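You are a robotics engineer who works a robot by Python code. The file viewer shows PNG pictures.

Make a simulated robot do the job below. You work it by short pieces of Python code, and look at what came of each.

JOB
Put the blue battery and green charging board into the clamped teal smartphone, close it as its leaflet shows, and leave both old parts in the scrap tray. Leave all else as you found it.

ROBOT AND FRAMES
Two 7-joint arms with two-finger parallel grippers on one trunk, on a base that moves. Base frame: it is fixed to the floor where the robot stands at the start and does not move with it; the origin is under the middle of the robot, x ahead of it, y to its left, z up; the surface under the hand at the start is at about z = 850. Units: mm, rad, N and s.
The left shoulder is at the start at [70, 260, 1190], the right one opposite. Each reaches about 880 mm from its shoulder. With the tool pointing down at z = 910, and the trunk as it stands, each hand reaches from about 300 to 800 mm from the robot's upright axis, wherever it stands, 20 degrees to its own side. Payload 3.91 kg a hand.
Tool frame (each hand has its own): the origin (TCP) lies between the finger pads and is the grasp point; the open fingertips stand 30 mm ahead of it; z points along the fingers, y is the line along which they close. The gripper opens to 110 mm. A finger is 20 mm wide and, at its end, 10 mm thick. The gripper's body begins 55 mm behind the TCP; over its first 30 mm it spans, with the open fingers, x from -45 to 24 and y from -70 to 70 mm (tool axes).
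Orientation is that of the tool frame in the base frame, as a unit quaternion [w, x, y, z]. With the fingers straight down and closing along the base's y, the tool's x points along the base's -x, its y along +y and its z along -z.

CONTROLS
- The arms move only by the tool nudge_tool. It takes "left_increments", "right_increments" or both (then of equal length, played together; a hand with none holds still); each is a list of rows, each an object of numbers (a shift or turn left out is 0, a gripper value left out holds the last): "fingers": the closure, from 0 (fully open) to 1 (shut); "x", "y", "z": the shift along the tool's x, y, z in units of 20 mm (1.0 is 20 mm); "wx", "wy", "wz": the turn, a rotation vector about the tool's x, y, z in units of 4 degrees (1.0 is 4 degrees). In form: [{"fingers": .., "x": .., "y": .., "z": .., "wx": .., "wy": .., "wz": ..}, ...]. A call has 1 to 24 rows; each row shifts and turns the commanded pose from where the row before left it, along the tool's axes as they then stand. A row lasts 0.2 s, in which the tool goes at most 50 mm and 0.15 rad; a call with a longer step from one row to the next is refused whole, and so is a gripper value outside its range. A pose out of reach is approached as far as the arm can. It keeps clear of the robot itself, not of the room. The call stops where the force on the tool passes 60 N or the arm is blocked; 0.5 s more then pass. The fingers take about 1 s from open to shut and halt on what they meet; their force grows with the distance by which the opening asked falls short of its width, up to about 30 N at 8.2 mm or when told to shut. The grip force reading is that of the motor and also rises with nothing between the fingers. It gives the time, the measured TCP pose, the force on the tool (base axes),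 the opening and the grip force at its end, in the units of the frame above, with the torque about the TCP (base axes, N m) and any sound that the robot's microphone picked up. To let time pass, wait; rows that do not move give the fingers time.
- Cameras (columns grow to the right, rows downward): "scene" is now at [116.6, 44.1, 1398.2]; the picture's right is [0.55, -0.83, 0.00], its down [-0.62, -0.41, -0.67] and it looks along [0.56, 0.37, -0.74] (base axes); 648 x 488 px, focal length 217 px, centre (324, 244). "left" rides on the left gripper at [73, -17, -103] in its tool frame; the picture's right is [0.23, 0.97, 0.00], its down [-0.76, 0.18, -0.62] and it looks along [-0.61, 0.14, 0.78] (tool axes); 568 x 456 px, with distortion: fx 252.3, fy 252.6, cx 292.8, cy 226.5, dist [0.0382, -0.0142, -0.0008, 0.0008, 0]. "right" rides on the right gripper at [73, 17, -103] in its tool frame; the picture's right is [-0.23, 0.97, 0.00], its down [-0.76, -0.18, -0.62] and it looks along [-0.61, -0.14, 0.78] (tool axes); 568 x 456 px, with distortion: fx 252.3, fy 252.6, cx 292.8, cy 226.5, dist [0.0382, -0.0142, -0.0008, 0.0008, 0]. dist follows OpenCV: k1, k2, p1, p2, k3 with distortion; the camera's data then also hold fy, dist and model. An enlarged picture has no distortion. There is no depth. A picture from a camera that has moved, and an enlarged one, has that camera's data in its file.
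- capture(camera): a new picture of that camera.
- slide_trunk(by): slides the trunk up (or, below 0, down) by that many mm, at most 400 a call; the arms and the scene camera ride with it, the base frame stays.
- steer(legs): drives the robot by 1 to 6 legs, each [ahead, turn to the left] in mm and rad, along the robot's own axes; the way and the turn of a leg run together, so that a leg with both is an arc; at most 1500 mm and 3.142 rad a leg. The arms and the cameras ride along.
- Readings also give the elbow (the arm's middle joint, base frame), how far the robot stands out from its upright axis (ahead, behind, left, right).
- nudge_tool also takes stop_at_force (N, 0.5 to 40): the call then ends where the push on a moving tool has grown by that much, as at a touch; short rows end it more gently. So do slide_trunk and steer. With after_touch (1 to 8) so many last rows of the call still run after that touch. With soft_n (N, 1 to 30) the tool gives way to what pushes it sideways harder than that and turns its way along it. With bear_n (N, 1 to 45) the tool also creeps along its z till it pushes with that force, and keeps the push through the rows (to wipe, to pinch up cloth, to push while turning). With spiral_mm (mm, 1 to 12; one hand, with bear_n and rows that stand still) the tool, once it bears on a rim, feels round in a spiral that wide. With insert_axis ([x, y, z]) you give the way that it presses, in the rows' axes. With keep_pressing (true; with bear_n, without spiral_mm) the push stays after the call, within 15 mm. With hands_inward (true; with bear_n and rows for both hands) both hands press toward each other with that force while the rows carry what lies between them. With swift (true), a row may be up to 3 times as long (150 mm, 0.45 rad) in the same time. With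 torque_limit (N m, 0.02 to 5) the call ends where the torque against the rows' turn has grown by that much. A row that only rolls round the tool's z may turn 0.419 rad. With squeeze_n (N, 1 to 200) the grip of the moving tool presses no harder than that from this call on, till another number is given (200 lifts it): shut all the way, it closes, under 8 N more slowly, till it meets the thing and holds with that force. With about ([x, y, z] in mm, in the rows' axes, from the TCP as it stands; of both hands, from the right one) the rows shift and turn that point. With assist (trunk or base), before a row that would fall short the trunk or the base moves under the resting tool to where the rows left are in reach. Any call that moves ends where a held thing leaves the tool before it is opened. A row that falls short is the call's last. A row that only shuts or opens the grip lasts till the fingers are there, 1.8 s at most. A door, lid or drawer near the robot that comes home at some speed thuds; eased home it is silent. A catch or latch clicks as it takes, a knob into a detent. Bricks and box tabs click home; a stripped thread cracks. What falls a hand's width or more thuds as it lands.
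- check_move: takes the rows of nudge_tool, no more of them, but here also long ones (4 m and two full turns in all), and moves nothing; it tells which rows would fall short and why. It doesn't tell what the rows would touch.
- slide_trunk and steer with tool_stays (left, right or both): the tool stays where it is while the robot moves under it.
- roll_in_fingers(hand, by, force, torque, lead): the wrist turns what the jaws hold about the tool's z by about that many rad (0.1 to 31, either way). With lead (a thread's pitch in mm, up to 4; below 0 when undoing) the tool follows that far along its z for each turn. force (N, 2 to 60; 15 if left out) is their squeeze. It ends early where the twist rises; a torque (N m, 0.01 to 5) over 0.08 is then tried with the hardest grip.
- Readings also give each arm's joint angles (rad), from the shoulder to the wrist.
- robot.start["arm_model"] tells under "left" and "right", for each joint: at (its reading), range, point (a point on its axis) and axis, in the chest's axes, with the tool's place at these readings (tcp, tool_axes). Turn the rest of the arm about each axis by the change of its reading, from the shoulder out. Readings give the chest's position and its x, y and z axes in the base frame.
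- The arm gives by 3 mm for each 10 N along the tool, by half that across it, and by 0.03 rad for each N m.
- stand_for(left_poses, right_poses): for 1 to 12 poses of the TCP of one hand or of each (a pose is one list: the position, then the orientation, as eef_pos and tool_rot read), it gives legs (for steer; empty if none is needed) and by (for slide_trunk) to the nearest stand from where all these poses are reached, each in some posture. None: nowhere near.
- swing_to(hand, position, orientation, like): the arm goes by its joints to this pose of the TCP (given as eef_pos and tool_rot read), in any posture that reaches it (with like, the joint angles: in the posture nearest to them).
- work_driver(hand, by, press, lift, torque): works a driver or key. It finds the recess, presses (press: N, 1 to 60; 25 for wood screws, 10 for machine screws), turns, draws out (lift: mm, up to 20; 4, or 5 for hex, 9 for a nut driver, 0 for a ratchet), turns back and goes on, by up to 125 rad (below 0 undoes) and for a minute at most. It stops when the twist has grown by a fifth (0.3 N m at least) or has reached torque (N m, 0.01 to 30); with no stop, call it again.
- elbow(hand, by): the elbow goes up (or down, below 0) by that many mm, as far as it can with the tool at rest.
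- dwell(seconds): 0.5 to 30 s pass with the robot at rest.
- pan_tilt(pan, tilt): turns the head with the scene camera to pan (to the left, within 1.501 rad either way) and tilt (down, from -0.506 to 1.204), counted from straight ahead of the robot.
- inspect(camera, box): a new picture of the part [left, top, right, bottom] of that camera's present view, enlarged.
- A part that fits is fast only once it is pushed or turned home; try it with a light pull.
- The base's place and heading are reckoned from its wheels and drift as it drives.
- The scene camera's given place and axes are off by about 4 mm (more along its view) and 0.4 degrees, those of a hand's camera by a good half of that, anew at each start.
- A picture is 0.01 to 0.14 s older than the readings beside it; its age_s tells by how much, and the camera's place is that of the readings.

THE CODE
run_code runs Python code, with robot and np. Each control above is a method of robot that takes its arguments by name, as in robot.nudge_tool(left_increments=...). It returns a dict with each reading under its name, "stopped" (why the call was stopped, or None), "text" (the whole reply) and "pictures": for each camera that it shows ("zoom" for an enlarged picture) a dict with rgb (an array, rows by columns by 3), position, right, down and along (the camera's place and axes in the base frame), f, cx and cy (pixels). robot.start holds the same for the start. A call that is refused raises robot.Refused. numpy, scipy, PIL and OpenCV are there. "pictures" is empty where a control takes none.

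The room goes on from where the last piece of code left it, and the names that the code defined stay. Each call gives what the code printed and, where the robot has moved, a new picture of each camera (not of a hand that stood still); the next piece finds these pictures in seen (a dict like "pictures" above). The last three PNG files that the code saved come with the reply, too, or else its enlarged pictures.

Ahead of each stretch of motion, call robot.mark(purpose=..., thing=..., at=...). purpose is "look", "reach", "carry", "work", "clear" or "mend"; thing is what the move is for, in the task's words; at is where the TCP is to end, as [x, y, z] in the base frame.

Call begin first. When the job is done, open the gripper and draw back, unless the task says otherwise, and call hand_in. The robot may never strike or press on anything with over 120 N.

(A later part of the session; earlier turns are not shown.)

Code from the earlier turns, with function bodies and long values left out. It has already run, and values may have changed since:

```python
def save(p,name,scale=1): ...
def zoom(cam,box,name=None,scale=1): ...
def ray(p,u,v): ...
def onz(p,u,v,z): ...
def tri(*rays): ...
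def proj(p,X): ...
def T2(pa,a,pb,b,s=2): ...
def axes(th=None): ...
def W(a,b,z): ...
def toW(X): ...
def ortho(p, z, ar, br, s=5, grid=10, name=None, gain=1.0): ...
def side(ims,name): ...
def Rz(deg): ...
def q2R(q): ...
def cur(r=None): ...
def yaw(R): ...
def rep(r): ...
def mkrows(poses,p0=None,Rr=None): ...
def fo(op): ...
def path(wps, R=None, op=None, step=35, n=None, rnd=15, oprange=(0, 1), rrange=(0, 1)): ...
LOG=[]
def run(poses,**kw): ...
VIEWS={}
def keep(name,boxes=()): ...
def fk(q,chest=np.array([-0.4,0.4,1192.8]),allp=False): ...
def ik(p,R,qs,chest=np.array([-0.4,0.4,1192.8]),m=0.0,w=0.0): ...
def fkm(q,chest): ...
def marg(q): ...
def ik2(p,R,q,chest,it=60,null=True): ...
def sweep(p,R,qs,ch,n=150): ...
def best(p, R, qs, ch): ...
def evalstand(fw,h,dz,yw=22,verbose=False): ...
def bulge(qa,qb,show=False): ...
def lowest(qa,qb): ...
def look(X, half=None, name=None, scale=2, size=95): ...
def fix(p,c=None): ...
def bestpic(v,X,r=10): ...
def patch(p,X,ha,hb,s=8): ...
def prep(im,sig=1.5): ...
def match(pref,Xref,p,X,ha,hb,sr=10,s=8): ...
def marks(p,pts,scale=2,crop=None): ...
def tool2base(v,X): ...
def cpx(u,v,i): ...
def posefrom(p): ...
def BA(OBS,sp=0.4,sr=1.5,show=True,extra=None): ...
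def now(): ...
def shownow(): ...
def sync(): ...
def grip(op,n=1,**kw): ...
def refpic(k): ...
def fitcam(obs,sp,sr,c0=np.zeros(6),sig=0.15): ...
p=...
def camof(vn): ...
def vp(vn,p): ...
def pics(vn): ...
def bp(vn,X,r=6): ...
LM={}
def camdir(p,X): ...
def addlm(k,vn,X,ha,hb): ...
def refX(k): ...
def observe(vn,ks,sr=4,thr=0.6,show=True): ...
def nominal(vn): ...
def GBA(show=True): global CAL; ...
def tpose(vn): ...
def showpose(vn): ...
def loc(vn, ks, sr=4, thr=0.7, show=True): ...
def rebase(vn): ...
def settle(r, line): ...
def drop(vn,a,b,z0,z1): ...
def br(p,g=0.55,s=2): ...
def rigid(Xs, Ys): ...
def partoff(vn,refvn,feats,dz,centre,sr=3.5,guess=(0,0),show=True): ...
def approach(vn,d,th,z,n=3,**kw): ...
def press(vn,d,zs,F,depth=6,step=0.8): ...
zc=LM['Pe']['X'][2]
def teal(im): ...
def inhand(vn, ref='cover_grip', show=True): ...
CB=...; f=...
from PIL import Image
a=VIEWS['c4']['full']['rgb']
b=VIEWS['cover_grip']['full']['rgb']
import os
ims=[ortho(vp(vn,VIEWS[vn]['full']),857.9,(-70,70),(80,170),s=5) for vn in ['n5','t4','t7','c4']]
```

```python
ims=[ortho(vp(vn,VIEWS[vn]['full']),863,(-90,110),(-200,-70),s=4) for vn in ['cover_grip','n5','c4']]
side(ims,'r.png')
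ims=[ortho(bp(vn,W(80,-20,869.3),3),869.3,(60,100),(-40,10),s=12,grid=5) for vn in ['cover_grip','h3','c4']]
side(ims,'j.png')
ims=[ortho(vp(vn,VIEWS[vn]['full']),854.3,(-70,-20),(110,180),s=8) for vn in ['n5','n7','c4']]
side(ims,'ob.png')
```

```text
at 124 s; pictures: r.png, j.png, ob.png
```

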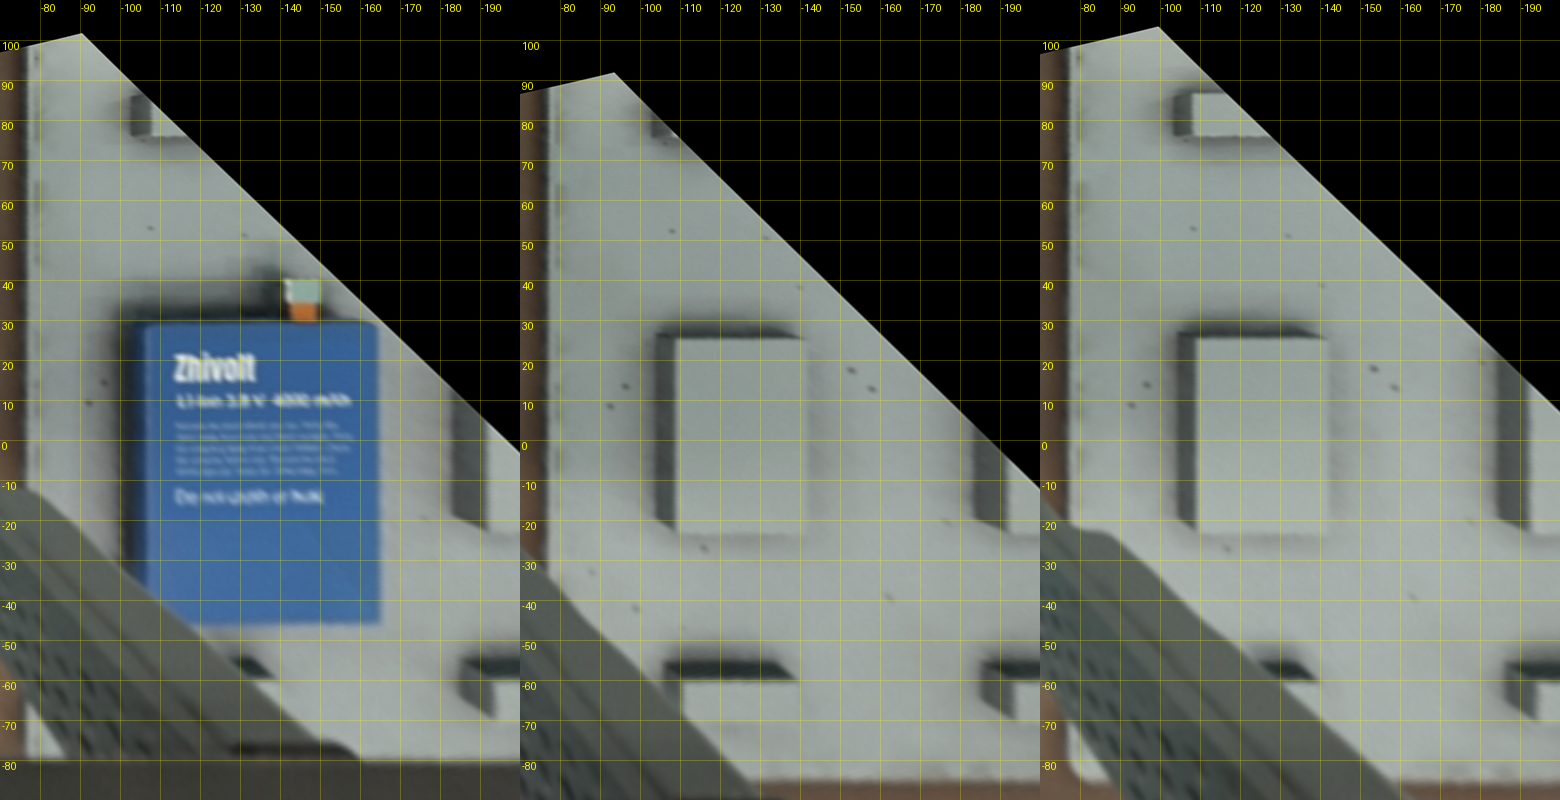

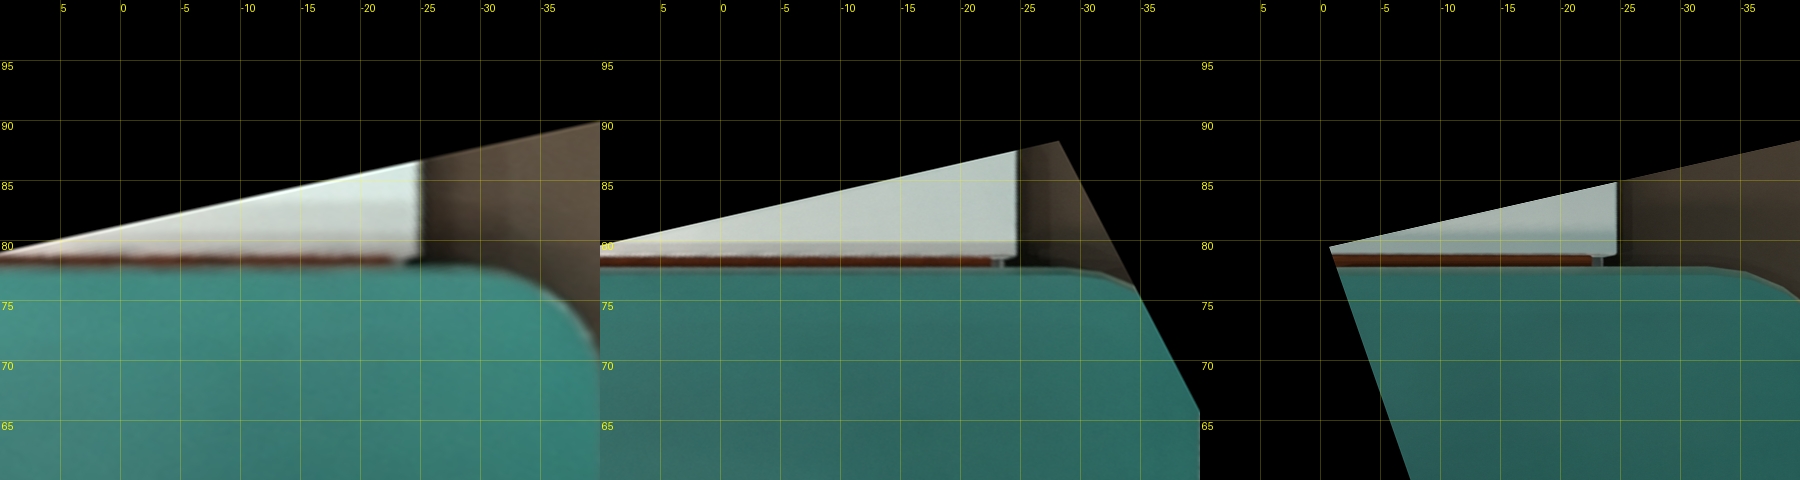

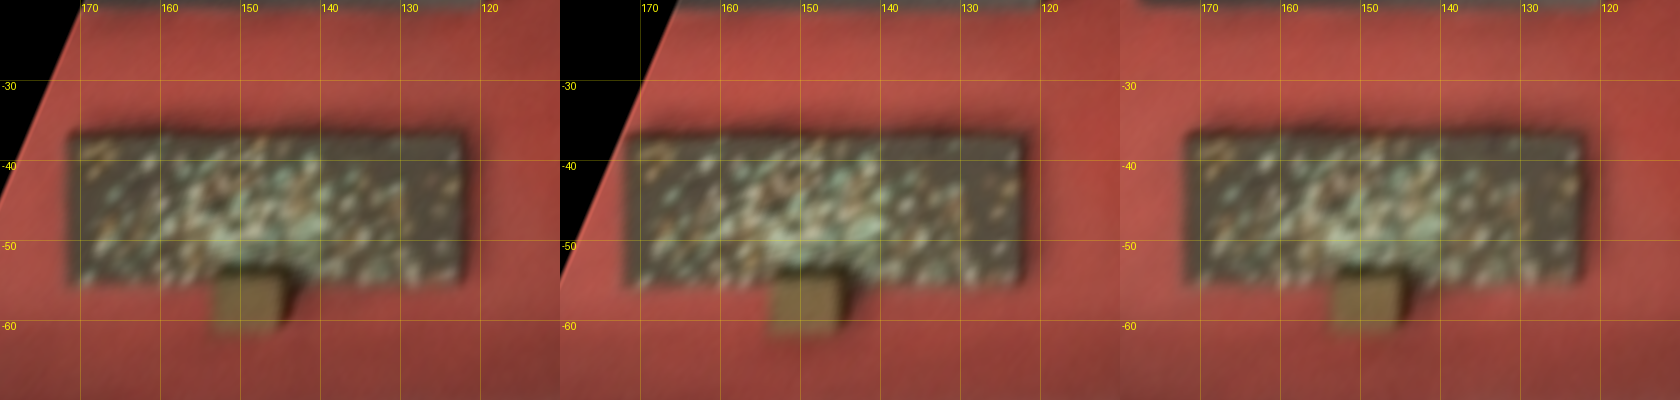

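```python
addlm('tX','n5',W(-6,145,857.9),7,9)
addlm('tmah','n5',W(36,130,857.9),3,7)
addlm('theat','n5',W(12.5,138,857.9),3,7)
addlm('tob','n5',W(-45,134,854.3),7,10)
addlm('tob2','n5',W(-45,160,854.3),7,8)
# pair of specks beyond the battery rest
p=vp('n5',VIEWS['n5']['full'])
def down(p,X,z):
    o=p['position'];d=X-o;return o+d*(z-o[2])/d[2]
addlm('sp10','n5',down(p,W(15,-155,863),853.2),5,5)
addlm('jawF','h3',W(80,-24,869.3),1.8,3)
NLM=['tX','tmah','theat','tob','tob2','sp10']
for vn in ['n4','n6','n7','t4','t5','t6','t7','k12','k13','k14','g7','g8','g9']:
    observe(vn,NLM if vn[0] in 'nt' else NLM[:5],sr=3,thr=0.75)
for vn in ['h2','cover_grip','t4','t5','t6','t7']:
    observe(vn,['jawF'],sr=2,thr=0.8)
observe('c4',NLM+['jawF'],sr=3,thr=0.7)
GBA(show=NLM+['jawF','Pe','ra','bump','sp4','specks'])
showpose('c4');showpose('cover_grip')
f=inhand('c4')
for X in [W(0,-0.6,zc),W(70,-0.6,zc),W(-70,-0.6,zc)]: print(toW(f(X))-toW(X))
```

```text
Traceback (most recent call last):
  File "code93", line 2, in <module>
    addlm('tmah','n5',W(36,130,857.9),3,7)
    ~~~~~^^^^^^^^^^^^^^^^^^^^^^^^^^^^^^^^^
  File "code34", line 22, in addlm
    p=bp(vn,X,max(ha,hb));LM[k]=dict(X=X.copy(),vn=vn,ha=ha,hb=hb);OB[(k,vn)]=camdir(p,X)
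                                                                              ~~~~~~^^^^^
  File "code34", line 20, in camdir
    d=np.array([p['right'],p['down'],p['along']])@(X-p['position']);return d/np.linalg.norm(d)
                ~^^^^^^^^^
TypeError: 'NoneType' object is not subscriptable
at 124 s; pictures: none, as the robot has not moved
```

```python
LM.pop('tmah',None)
def tryadd(k,vn,X,ha,hb):
    if bp(vn,X,max(ha,hb)) is None: print('no',k);return False
    addlm(k,vn,X,ha,hb);return True
p=vp('n5',VIEWS['n5']['full'])
def down(p,X,z):
    o=p['position'];d=X-o;return o+d*(z-o[2])/d[2]
cand=[('tX','n5',W(-6,145,857.9),7,9),('tmah','n5',W(36,128,857.9),3,4.5),('theat','n5',W(12.5,136,857.9),3,6),('tob','n5',W(-45,134,854.3),7,10),('tob2','n5',W(-45,160,854.3),7,8),('sp10','n5',down(p,W(15,-155,863),853.2),5,5)]
NLM=[c[0] for c in cand if tryadd(*c)]
tryadd('jawF','h3',W(80,-24,869.3),1.8,3)
for vn in ['n4','n6','n7','t4','t5','t6','t7','k12','k13','k14']:
    observe(vn,NLM if vn[0] in 'nt' else [k for k in NLM if k!='sp10'],sr=3,thr=0.75)
for vn in ['h2','cover_grip','t4','t5','t6','t7']:
    observe(vn,['jawF'],sr=2,thr=0.8)
observe('c4',NLM+['jawF'],sr=3,thr=0.7)
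GBA(show=NLM+['jawF','Pe','ra','bump','sp4','specks'])
showpose('c4');showpose('cover_grip')
f=inhand('c4')
for X in [W(0,-0.6,zc),W(70,-0.6,zc),W(-70,-0.6,zc)]: print(toW(f(X))-toW(X))
```

```text
n4 tX(-0.14,0.20|0.99) tmah(-0.02,0.13|0.99) theat(-0.06,0.15|0.99) tob(-0.26,0.24|0.97) tob2(-0.23,0.31|0.98) sp10(0.04,-0.05|0.99)
n6 tmah(-0.04,0.14|0.99) theat(-0.08,0.19|0.99) tob(-0.12,0.18|0.98) tob2(-0.12,0.21|0.98) sp10(0.09,0.03|0.94)
n7 tmah(-0.04,0.21|0.99) theat(-0.06,0.23|0.99) tob(-0.19,0.24|0.97) tob2(-0.10,0.29|0.98) sp10(0.12,0.10|0.90)
t4 tX(0.18,-0.26|0.98) tmah(0.18,-0.30|0.96) theat(0.29,-0.25|0.96) tob(0.19,-0.27|0.86) tob2(0.15,-0.26|0.91) sp10(-0.15,-0.24|0.79)
t5 tX(0.11,-0.10|0.98) tmah(0.16,-0.14|0.96) theat(0.13,-0.01|0.95) tob(0.15,0.04|0.72 X) tob2(-0.07,0.04|0.93) sp10(-0.10,-0.24|0.80)
t6 tX(0.20,-0.16|0.98) tmah(0.21,-0.16|0.96) theat(0.31,-0.07|0.96) tob(0.18,-0.07|0.66 X) tob2(0.18,-0.11|0.93) sp10(-0.11,-0.22|0.77)
t7 tX(0.11,-0.13|0.98) tmah(0.12,-0.16|0.97) theat(0.12,-0.14|0.97) tob(0.12,0.02|0.62 X) tob2(0.02,-0.06|0.94) sp10(-0.02,-0.10|0.78)
k12 tob(-0.38,-0.09|0.96)
k13 tob(-0.35,-0.06|0.95)
k14 tob(-0.38,-0.05|0.95)
h2 jawF(0.07,-0.04|0.99)
cover_grip jawF(0.10,-0.22|0.97)
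t4 jawF(0.01,-0.06|0.97)
t5 jawF(-0.03,-0.08|0.95)
t6 jawF(-0.03,-0.07|0.96)
t7 jawF(-0.03,-0.07|0.96)
c4 tX(0.18,0.27|0.94) tmah(0.22,0.14|0.99) theat(0.19,0.23|0.85) tob(0.08,0.28|0.78) tob2(0.11,0.32|0.77) sp10(0.02,-0.10|0.96) jawF(0.12,0.00|0.97)
cal [-0.1   0.24  3.53 -1.37 -2.61  4.27] [ 9.68  0.98 29.73] rms 0.032 worst [(('jawL', 'S3'), np.float64(0.18)), (('sp5', 'S0'), np.float64(0.16)), (('jawL', 'S4'), np.float64(0.14)), (('clL2', 'b1'), np.float64(0.14))]
   Pe [-50.01   8.43 875.77] sdz 0.64 n 6
   ra [-50.07  -8.66 875.77] sdz 0.64 n 6
   specks [   7.03 -101.08  853.17] sdz 0.64 n 21
   sp4 [  51.51 -116.31  853.16] sdz 0.64 n 35
   tX [ -6.51 145.77 857.23] sdz 0.72 n 7
   tmah [ 35.74 128.68 857.23] sdz 0.70 n 9
   theat [ 12.07 136.86 857.11] sdz 0.71 n 9
   tob [-45.8  134.77 853.53] sdz 0.70 n 9
   tob2 [-45.63 160.73 853.76] sdz 0.75 n 9
   sp10 [  12.01 -166.58  853.39] sdz 0.67 n 9
   jawF [ 80.05 -23.96 869.37] sdz 0.68 n 8
c4 tcp [ -1.24   0.81 915.5 ] tip [ -1.26   0.87 885.5 ] yaw -158.00 tilt [-0.04  0.12]
cover_grip tcp [  0.25  -0.69 900.64] tip [  0.3   -0.78 870.64] yaw -158.04 tilt [ 0.09 -0.17]
(0.13,-0.15|1.00) (0.13,-0.21|1.00) (0.71,0.23|0.96) (0.16,0.24|0.94) (0.62,0.20|0.99) | in hand: shift [0.57 0.05 0.48] turn deg [ 0.25 -0.01  0.18] res 0.24
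[-0.97  1.67 15.34]
[-0.97  1.94 15.2 ]
[-0.97  1.4  15.48]
at 124 s; pictures: none, as the robot has not moved
```

```python
ML2=['sp4','specks','sp10','tX','tmah','theat','tob','tob2','jawF']
CB2=CB+[[0,0,110,90],[20,140,130,215]]
def covoff(vn):
    loc(vn,ML2,sr=3,thr=0.7);f=inhand(vn)
    e=[toW(f(X))-toW(X) for X in [W(0,-0.6,zc),W(70,-0.6,zc),W(-70,-0.6,zc)]]
    th=np.degrees((e[1][1]-e[2][1])/140);print('cover off seat',e[0],'turn %.2f'%th,'ends z',e[1][2].round(2),e[2][2].round(2));return e[0],th
robot.mark(purpose='carry',thing='back cover of the smartphone',at=[float(v) for v in W(-0.3,-0.8,900.2)])
r=approach('c4',np.array([-0.97,1.67])*0.85,0.2,907.3,n=3,stop_at_force=3)
keep('c5',CB2);e,th=covoff('c5')
```

```text
t 125.2 W [  0.41  -0.21 910.1 ] yaw -158.55 tilt(a,b)deg [0.02 0.11] open 74.8 grip 29.8 F(abz) [-1.28  0.3  -0.5 ] M [-0.01  0.01  0.  ] stop None | cmd [ -0.41  -0.61 907.3 ]
   > left joints allow a turn about the tool's z of: [2.967, -3.142]
c5 sp4(-0.27,-0.10|1.00) specks(-0.39,-0.11|0.85) sp10(-0.37,-0.11|0.86) tX(-0.16,0.27|0.94) tmah(-0.12,0.21|0.82) theat(-0.16,0.24|0.85) tob(-0.29,0.32|0.75) tob2(-0.25,0.36|0.75) jawF(-0.08,-0.02|0.99)
  n 9 res [0.01 0.06 0.04 0.02 0.01 0.02 0.02 0.   0.08]
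c5 tcp [ -0.19  -1.52 908.13] tip [ -0.18  -1.46 878.13] yaw -158.52 tilt [0.03 0.12]
(0.13,-0.15|1.00) (0.13,-0.21|1.00) (0.71,0.23|0.96) (0.14,0.21|0.93) (0.61,0.20|0.99) | in hand: shift [0.57 0.04 0.47] turn deg [ 0.27 -0.01  0.18] res 0.24
cover off seat [ 0.09 -0.68  7.98] turn -0.30 ends z 7.91 8.04
at 125 s; pictures: scene, left, 759_zoom.png, 760_zoom.png, 761_zoom.png
```

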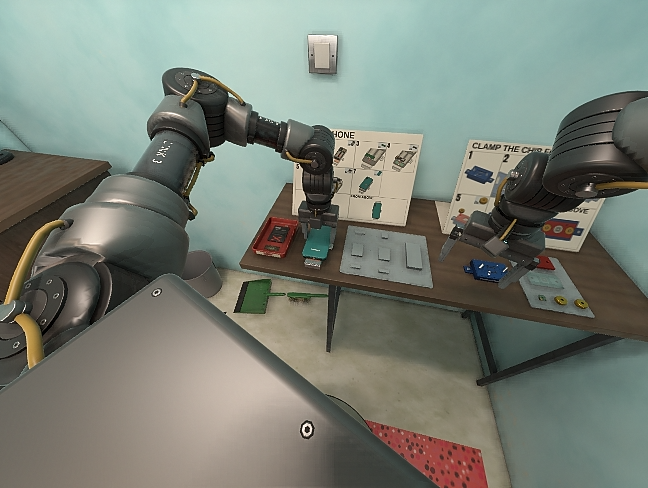

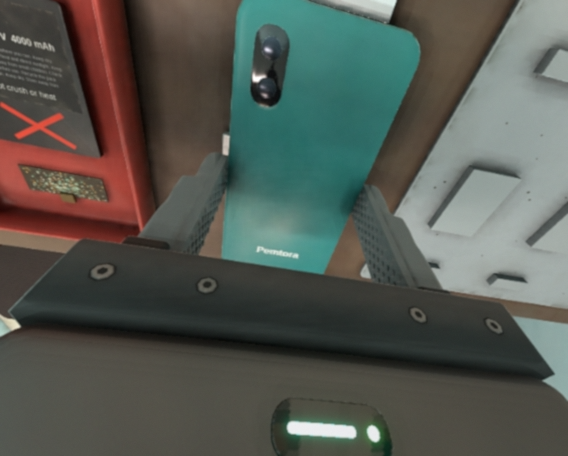

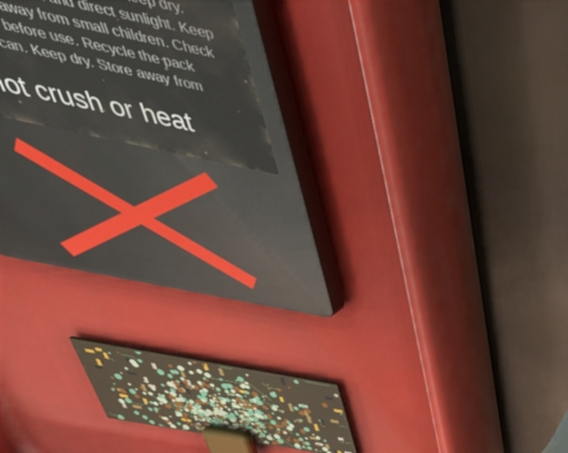

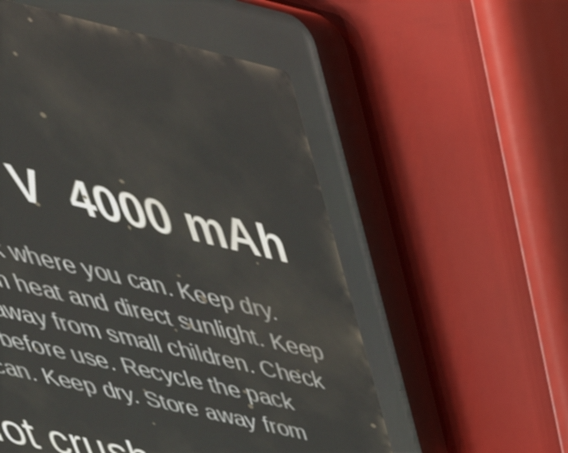

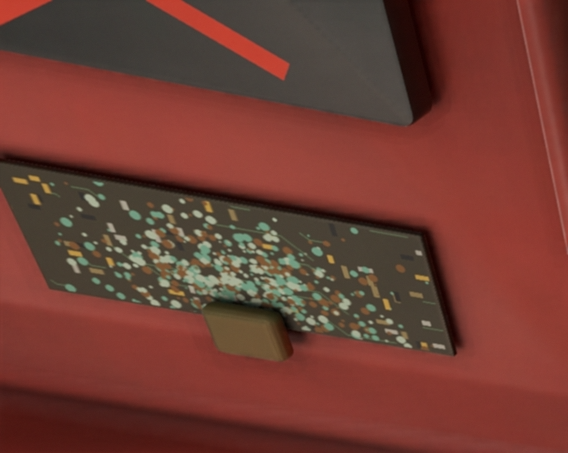

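```python
r=approach('c5',np.array([0.09,-0.68])*0.75,-0.2,905.2,n=2,stop_at_force=3)
keep('c6',CB2);e,th=covoff('c6')
```

```text
t 126.0 W [  1.     0.19 905.5 ] yaw -158.55 tilt(a,b)deg [0.02 0.11] open 74.8 grip 29.9 F(abz) [-0.21 -0.24 -0.4 ] M [0.02 0.01 0.01] stop None | cmd [ -0.26  -1.01 905.2 ]
   > left joints allow a turn about the tool's z of: [2.967, -3.142]
c6 sp4(-0.16,-1.65|0.99) specks(-0.76,-1.42|0.86) sp10(-0.77,-2.45|0.86) tX(-0.67,1.24|0.94) tmah(-0.31,1.16|0.82) theat(-0.54,1.20|0.84) tob(-1.04,1.14|0.75) tob2(-0.95,1.30|0.75) jawF(0.28,-0.34|0.98)
  n 9 res [0.02 0.02 0.05 0.01 0.02 0.03 0.01 0.02 0.1 ]
c6 tcp [  0.05  -0.27 904.4 ] tip [  0.05  -0.21 874.4 ] yaw -158.49 tilt [-0.    0.11]
(0.13,-0.15|1.00) (0.13,-0.21|1.00) (0.72,0.22|0.96) (0.14,0.20|0.93) (0.55,0.13|0.99) | in hand: shift [0.55 0.04 0.49] turn deg [ 0.24 -0.05  0.16] res 0.25
cover off seat [0.3  0.56 4.26] turn -0.29 ends z 4.21 4.31
at 126 s; pictures: scene, left, 771_zoom.png, 772_zoom.png, 773_zoom.png
```

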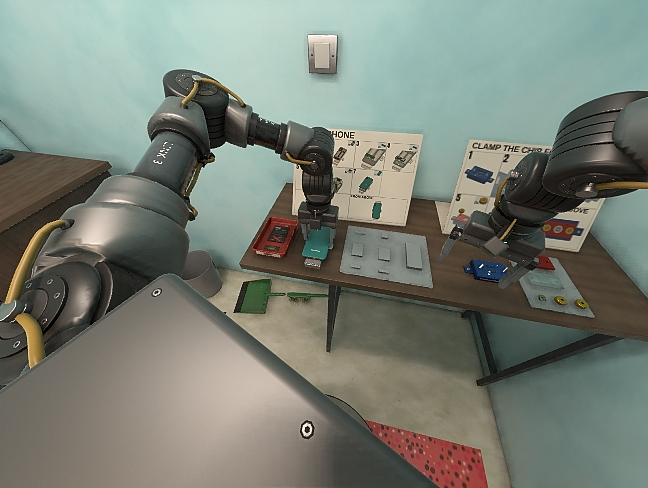

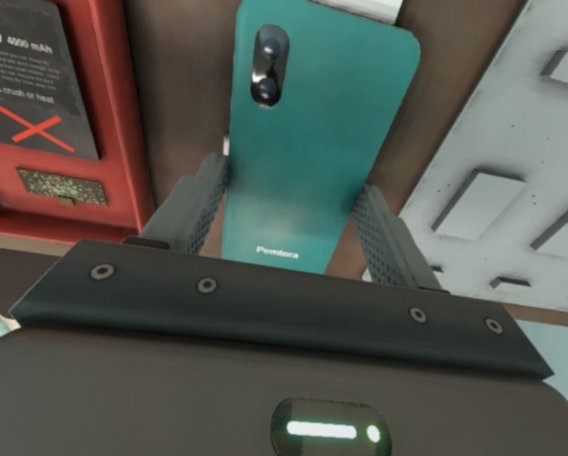

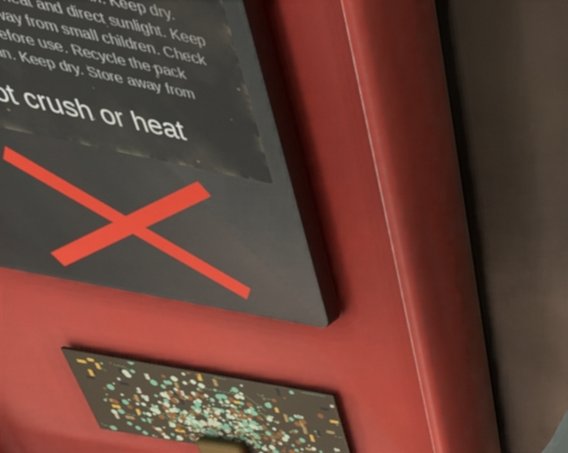

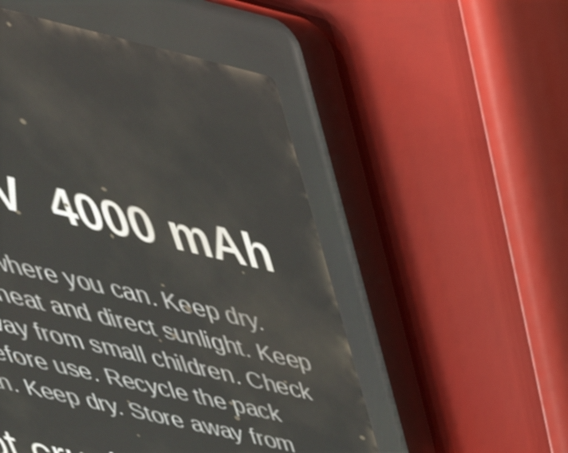

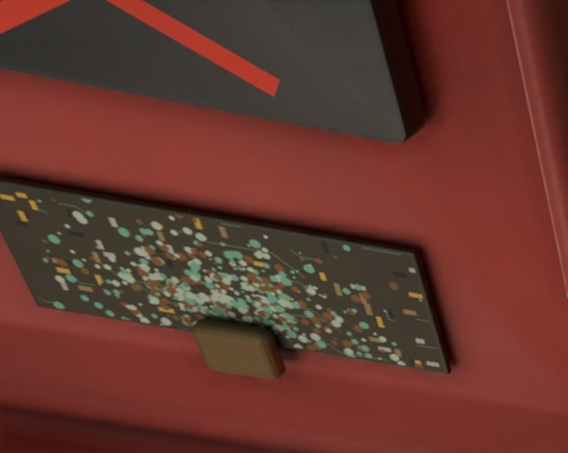

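```python
robot.mark(purpose='work',thing='back cover of the smartphone',at=[float(v) for v in W(-0.3,-0.8,900.2)])
r=approach('c6',np.array([0.15,0.25]),-0.12,901.0,n=4,stop_at_force=4)
keep('c7',CB2);e,th=covoff('c7')
```

```text
t 127.0 W [  2.65  -0.8  903.3 ] yaw -157.99 tilt(a,b)deg [0.04 0.22] open 74.8 grip 29.8 F(abz) [0.11 0.28 0.5 ] M [ 0.06  0.01 -0.05] stop None | cmd [ -0.1   -0.52 901.  ]
   > left joints allow a turn about the tool's z of: [2.967, -3.142]
c7 sp4(-0.91,0.99|1.00) specks(-1.02,0.95|0.86) sp10(-0.89,0.91|0.87) tX(-1.75,1.85|0.94) tmah(-1.48,1.78|0.82) theat(-1.64,1.80|0.84) tob(-1.97,1.75|0.75) tob2(-2.00,1.87|0.77) jawF(-0.15,1.18|0.97)
  n 9 res [0.08 0.01 0.08 0.02 0.01 0.03 0.03 0.03 0.8 ]
c7 tcp [  0.63  -1.67 902.23] tip [  0.64  -1.56 872.23] yaw -158.04 tilt [0.03 0.2 ]
(0.13,-0.15|1.00) (0.13,-0.21|1.00) (0.72,0.21|0.96) (0.13,0.20|0.93) (0.55,0.13|0.99) | in hand: shift [0.54 0.04 0.49] turn deg [ 0.25 -0.05  0.16] res 0.26
cover off seat [ 0.88 -0.8   2.09] turn 0.16 ends z 2.07 2.11
at 127 s; pictures: scene, 783_zoom.png, 784_zoom.png, 785_zoom.png
```

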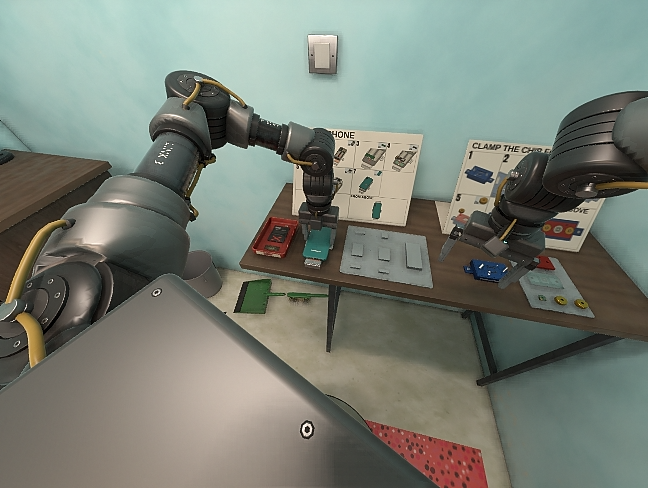

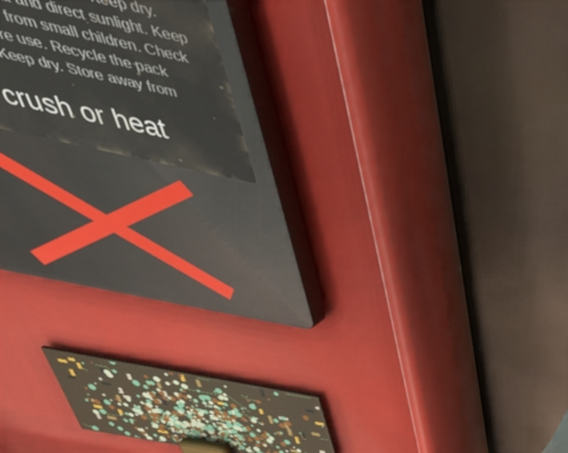

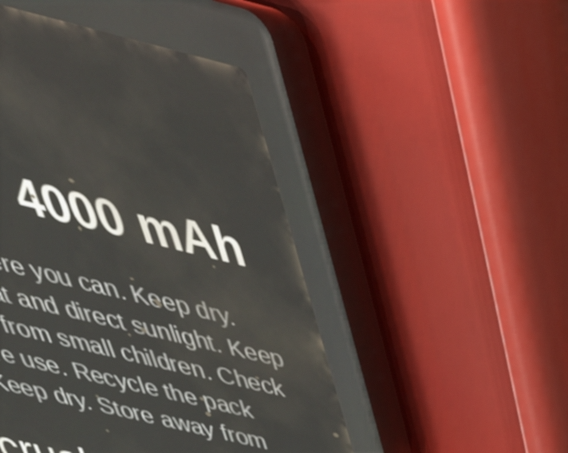

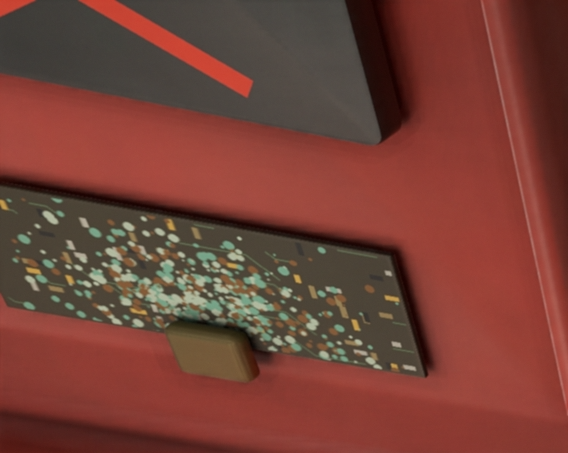

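```python
a=VIEWS['c7']['z'];
side([Image.fromarray(VIEWS['c7']['z'][3]['rgb']),Image.fromarray(VIEWS['c7']['z'][2]['rgb'])],'c7z.png')
zz=zoom('scene',[290,222,345,268],'sc.png',2)
ims=[ortho(bp(vn,W(70,-20,873),3),873,(40,90),(-45,45),s=9,grid=5) for vn in ['cover_grip']]+[ortho(vp('c7',VIEWS['c7']['z'][3]),873,(40,90),(-45,45),s=9,grid=5)]
side(ims,'j.png')
```

```text
at 127 s; pictures: c7z.png, sc.png, j.png
```

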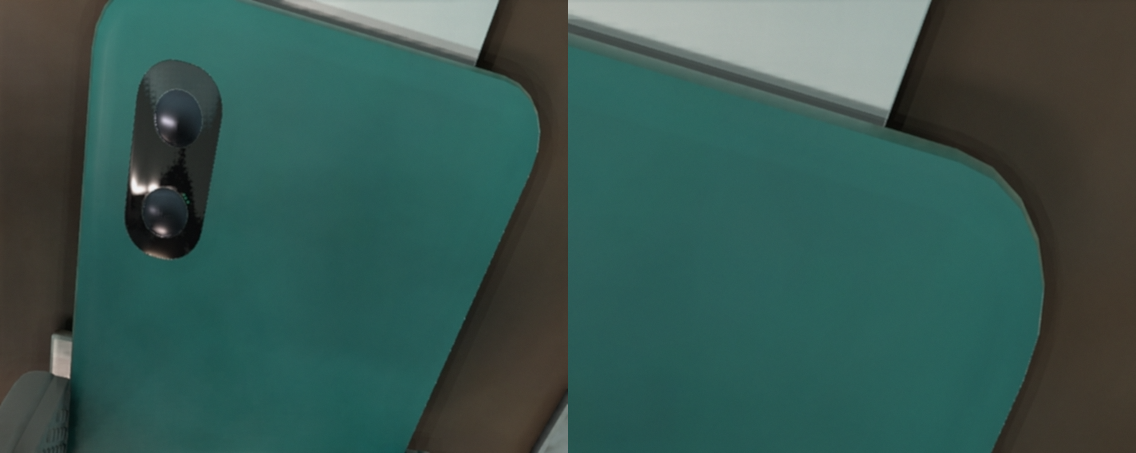

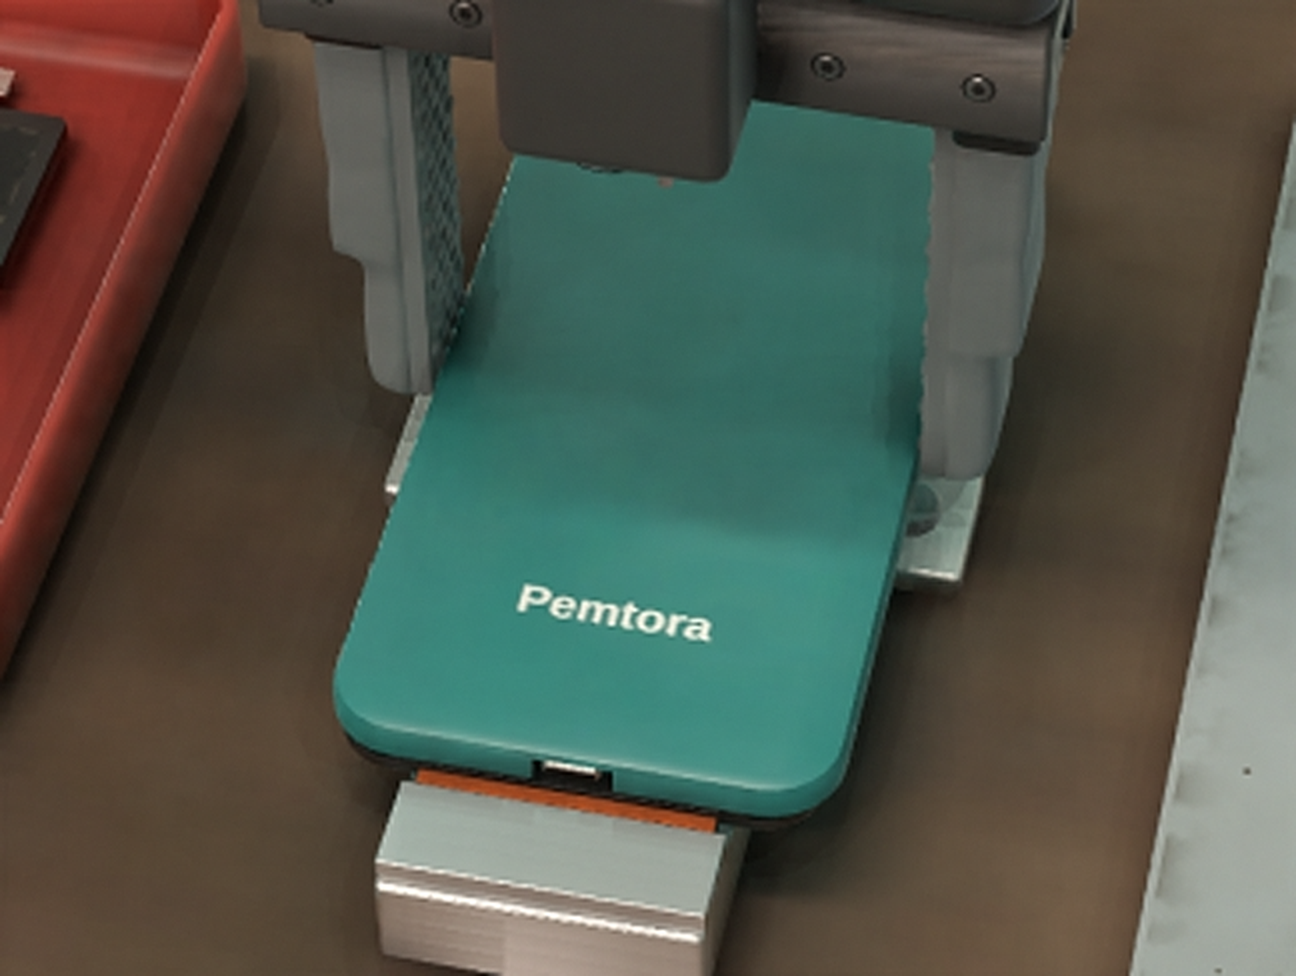

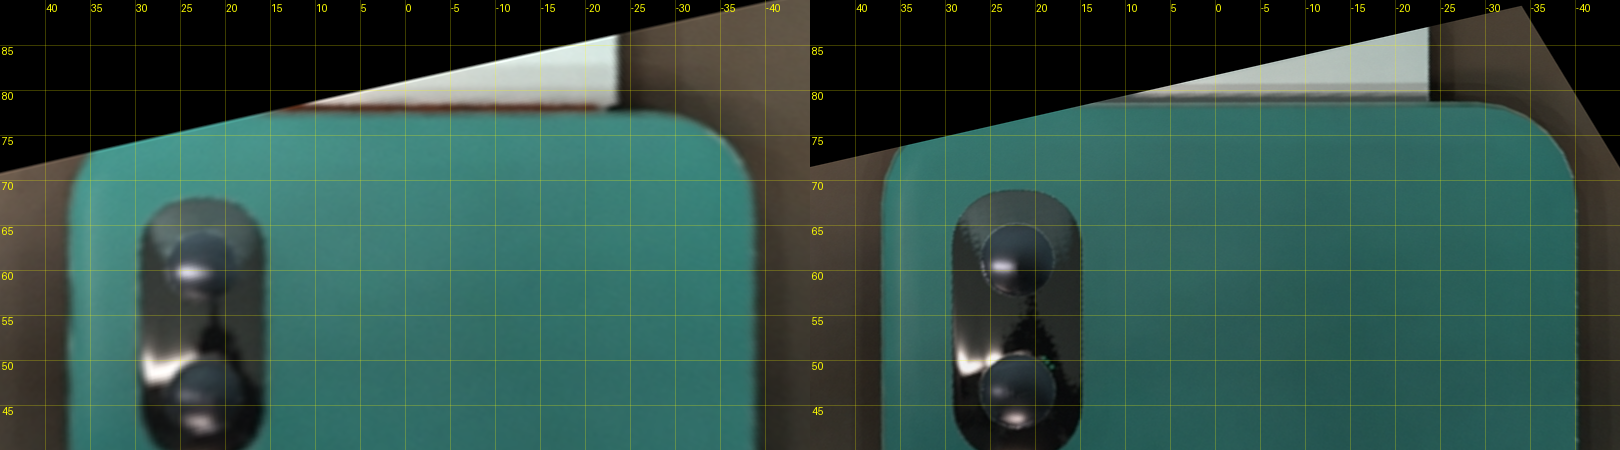

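```python
r=approach('c7',np.array([0.65,-0.35]),0.0,901.4,n=2,stop_at_force=4)
ML2=[k for k in ML2 if k!='jawF']
keep('c8',CB2);e,th=covoff('c8')
```

```text
t 127.7 W [  0.63  -0.19 901.4 ] yaw -157.85 tilt(a,b)deg [0.02 0.11] open 74.8 grip 30.4 F(abz) [ 0.92 -0.91 -1.1 ] M [ 0.02 -0.01 -0.02] stop None | cmd [ -0.02  -1.32 901.4 ]
   > left joints allow a turn about the tool's z of: [2.967, -3.142]
c8 sp4(-0.15,-0.30|0.99) specks(-0.18,-0.29|0.86) sp10(-0.18,-0.40|0.85) tX(-0.44,0.00|0.94) tmah(-0.39,-0.00|0.83) theat(-0.44,-0.03|0.84) tob(-0.52,-0.06|0.75) tob2(-0.46,-0.07|0.77)
  n 8 res [0.01 0.03 0.02 0.02 0.01 0.02 0.03 0.03]
c8 tcp [ -0.32  -0.71 900.71] tip [ -0.35  -0.67 870.71] yaw -157.99 tilt [-0.04  0.08]
(0.13,-0.15|1.00) (0.13,-0.21|1.00) (0.72,0.22|0.96) (0.14,0.21|0.94) (0.54,0.13|0.99) | in hand: shift [0.55 0.04 0.49] turn deg [ 0.23 -0.05  0.16] res 0.25
cover off seat [-0.08  0.12  0.57] turn 0.21 ends z 0.47 0.68
at 128 s; pictures: scene, 796_zoom.png, 797_zoom.png, 798_zoom.png
```

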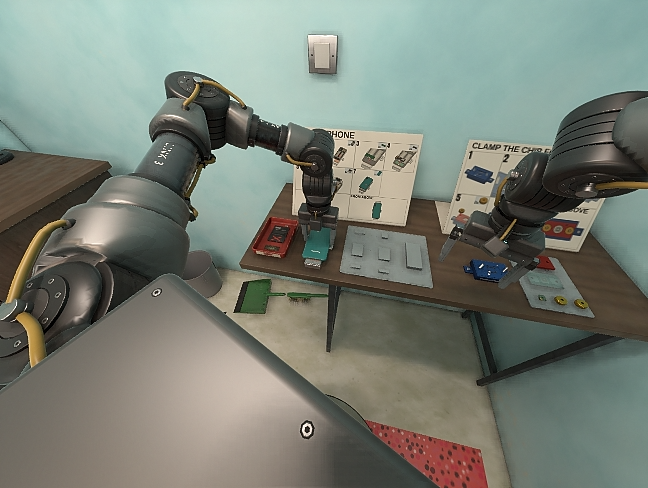

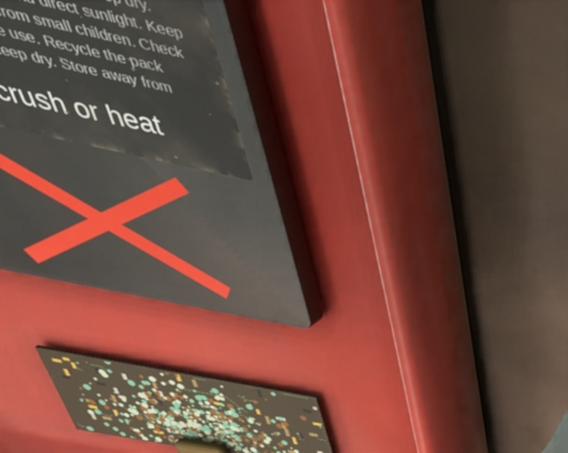

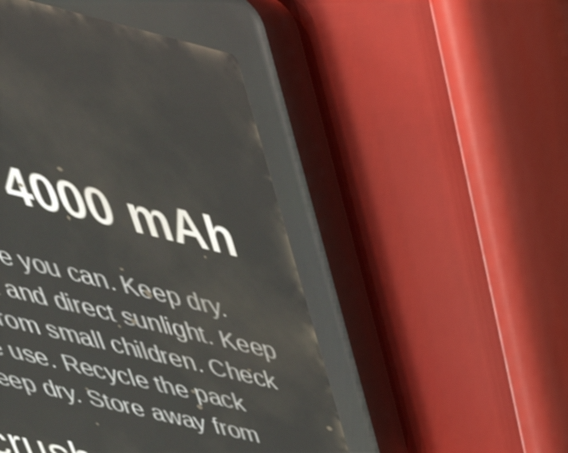

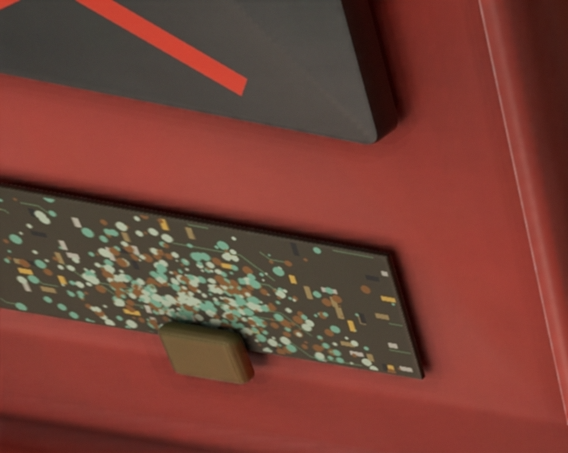

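```python
r=press('c8',np.array([0,0]),900.2,17,depth=8,step=0.8)
print(r['text'][-600:])
keep('c9',CB2);e,th=covoff('c9')
```

```text
t 130.4 W [  0.66  -0.64 901.1 ] yaw -157.99 tilt(a,b)deg [0.25 0.07] open 74.8 grip 30.6 F(abz) [-0.52  0.32  0.  ] M [-0.03 -0.02  0.  ] stop stopped in row 10 (left hand): the force on the tool changed by as much as was asked; the commanded pose now lies on the row's line, as far along as the tool got | cmd [  0.66  -0.64 901.1 ]
   > left joints allow a turn about the tool's z of: [2.967, -3.142]
   > heard: snap
   > stopped in row 10 (left hand): the force on the tool changed by as much as was asked; the commanded pose now lies on the row's line, as far along as the tool got
9, -0.009, -2.396, 1.721, -0.663, 0.604, -3.007]
right_elbow: [370.7, -236.3, 1421.5]
left joints allow a turn about the tool's z of: [2.967, -3.142]
trunk travel left (down, up): [-700.0, 240.0]
robot x, y, heading: [0.9, 0.9, -0.001]
stands out: [602.0, 284.0, 567.0, 329.0]
chest position: [0.4, 0.5, 1190.1]
chest axes: [[1.0, -0.0002, 0.0002], [0.0002, 1.0, -0.0002], [-0.0002, 0.0002, 1.0]]
head pan, tilt: [0.583, 0.84]
heard: snap
stopped in row 10 (left hand): the force on the tool changed by as much as was asked; the commanded pose now lies on the row's line, as far along as the tool got
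c9 sp4(-0.07,-0.17|0.99) specks(-0.22,-0.10|0.87) sp10(-0.22,-0.35|0.86) tX(-0.30,0.71|0.94) tmah(-0.19,0.73|0.82) theat(-0.27,0.72|0.84) tob(-0.40,0.65|0.75) tob2(-0.35,0.69|0.77)
  n 8 res [0.01 0.02 0.01 0.01 0.02 0.02 0.01 0.03]
c9 tcp [ -0.34  -0.87 899.99] tip [ -0.28  -0.86 869.99] yaw -157.99 tilt [0.1  0.03]
(0.01,-0.14|1.00) (0.00,-0.22|1.00) (0.72,0.21|0.96) (0.15,0.19|0.93) (0.53,0.13|0.99) | in hand: shift [0.54 0.04 0.54] turn deg [0.22 0.03 0.14] res 0.25
cover off seat [-0.05 -0.07 -0.11] turn 0.20 ends z -0.13 -0.09
at 130 s; pictures: scene, 809_zoom.png, 810_zoom.png, 811_zoom.png
```

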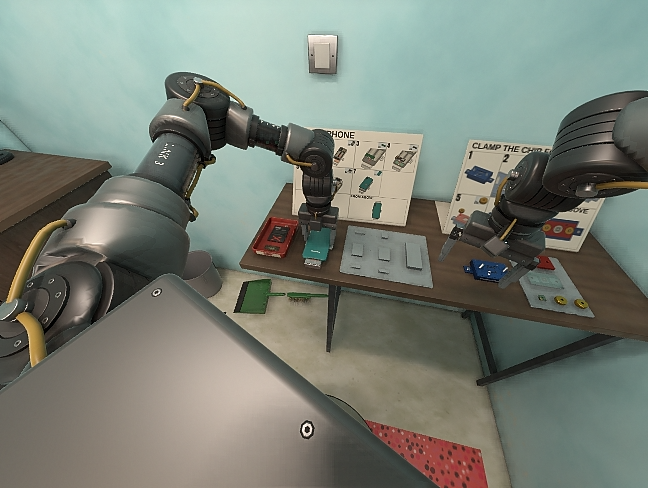

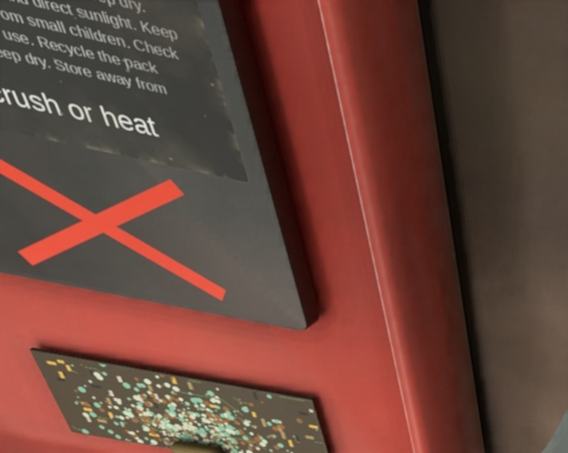

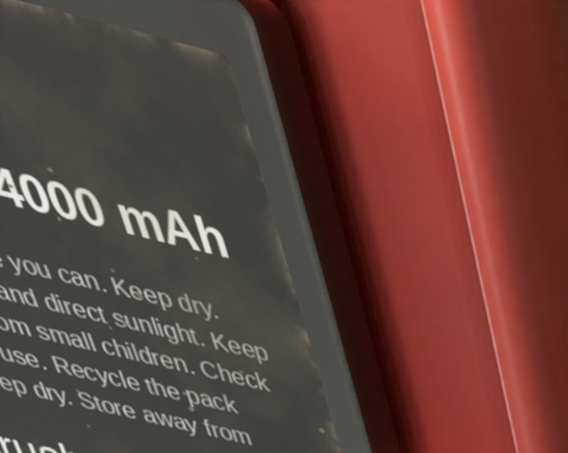

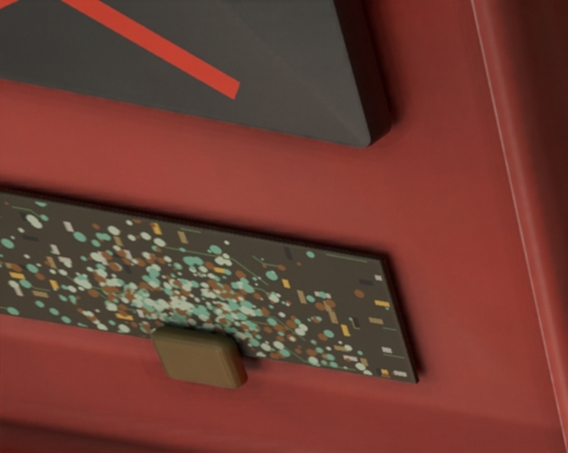

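```python
zoom('scene',[335,130,425,228],'leaf.png',2)
zoom('scene',[290,222,345,268],'sc.png',2)
for i,l in enumerate(LOG):
    t=[x for x in l['text'].split('\n') if x.startswith('heard')]
    if t: print(i,round(l.get('time',0),1) if 'time' in l else '',t)
print(toW(np.array(robot.start['left_eef_pos'])) if 'left_eef_pos' in robot.start else list(robot.start.keys()))
```

```text
5 13.9 ['heard: pop']
16 30.6 ['heard: pop']
22 40.6 ['heard: pop']
30 53.5 ['heard: pop']
37 64.3 ['heard: pop']
49 83.4 ['heard: snap']
57 94.2 ['heard: snap']
64 104.4 ['heard: snap']
72 115.8 ['heard: snap']
82 130.4 ['heard: snap']
[   2.83   95.08 1000.5 ]
at 130 s; pictures: leaf.png, sc.png
```

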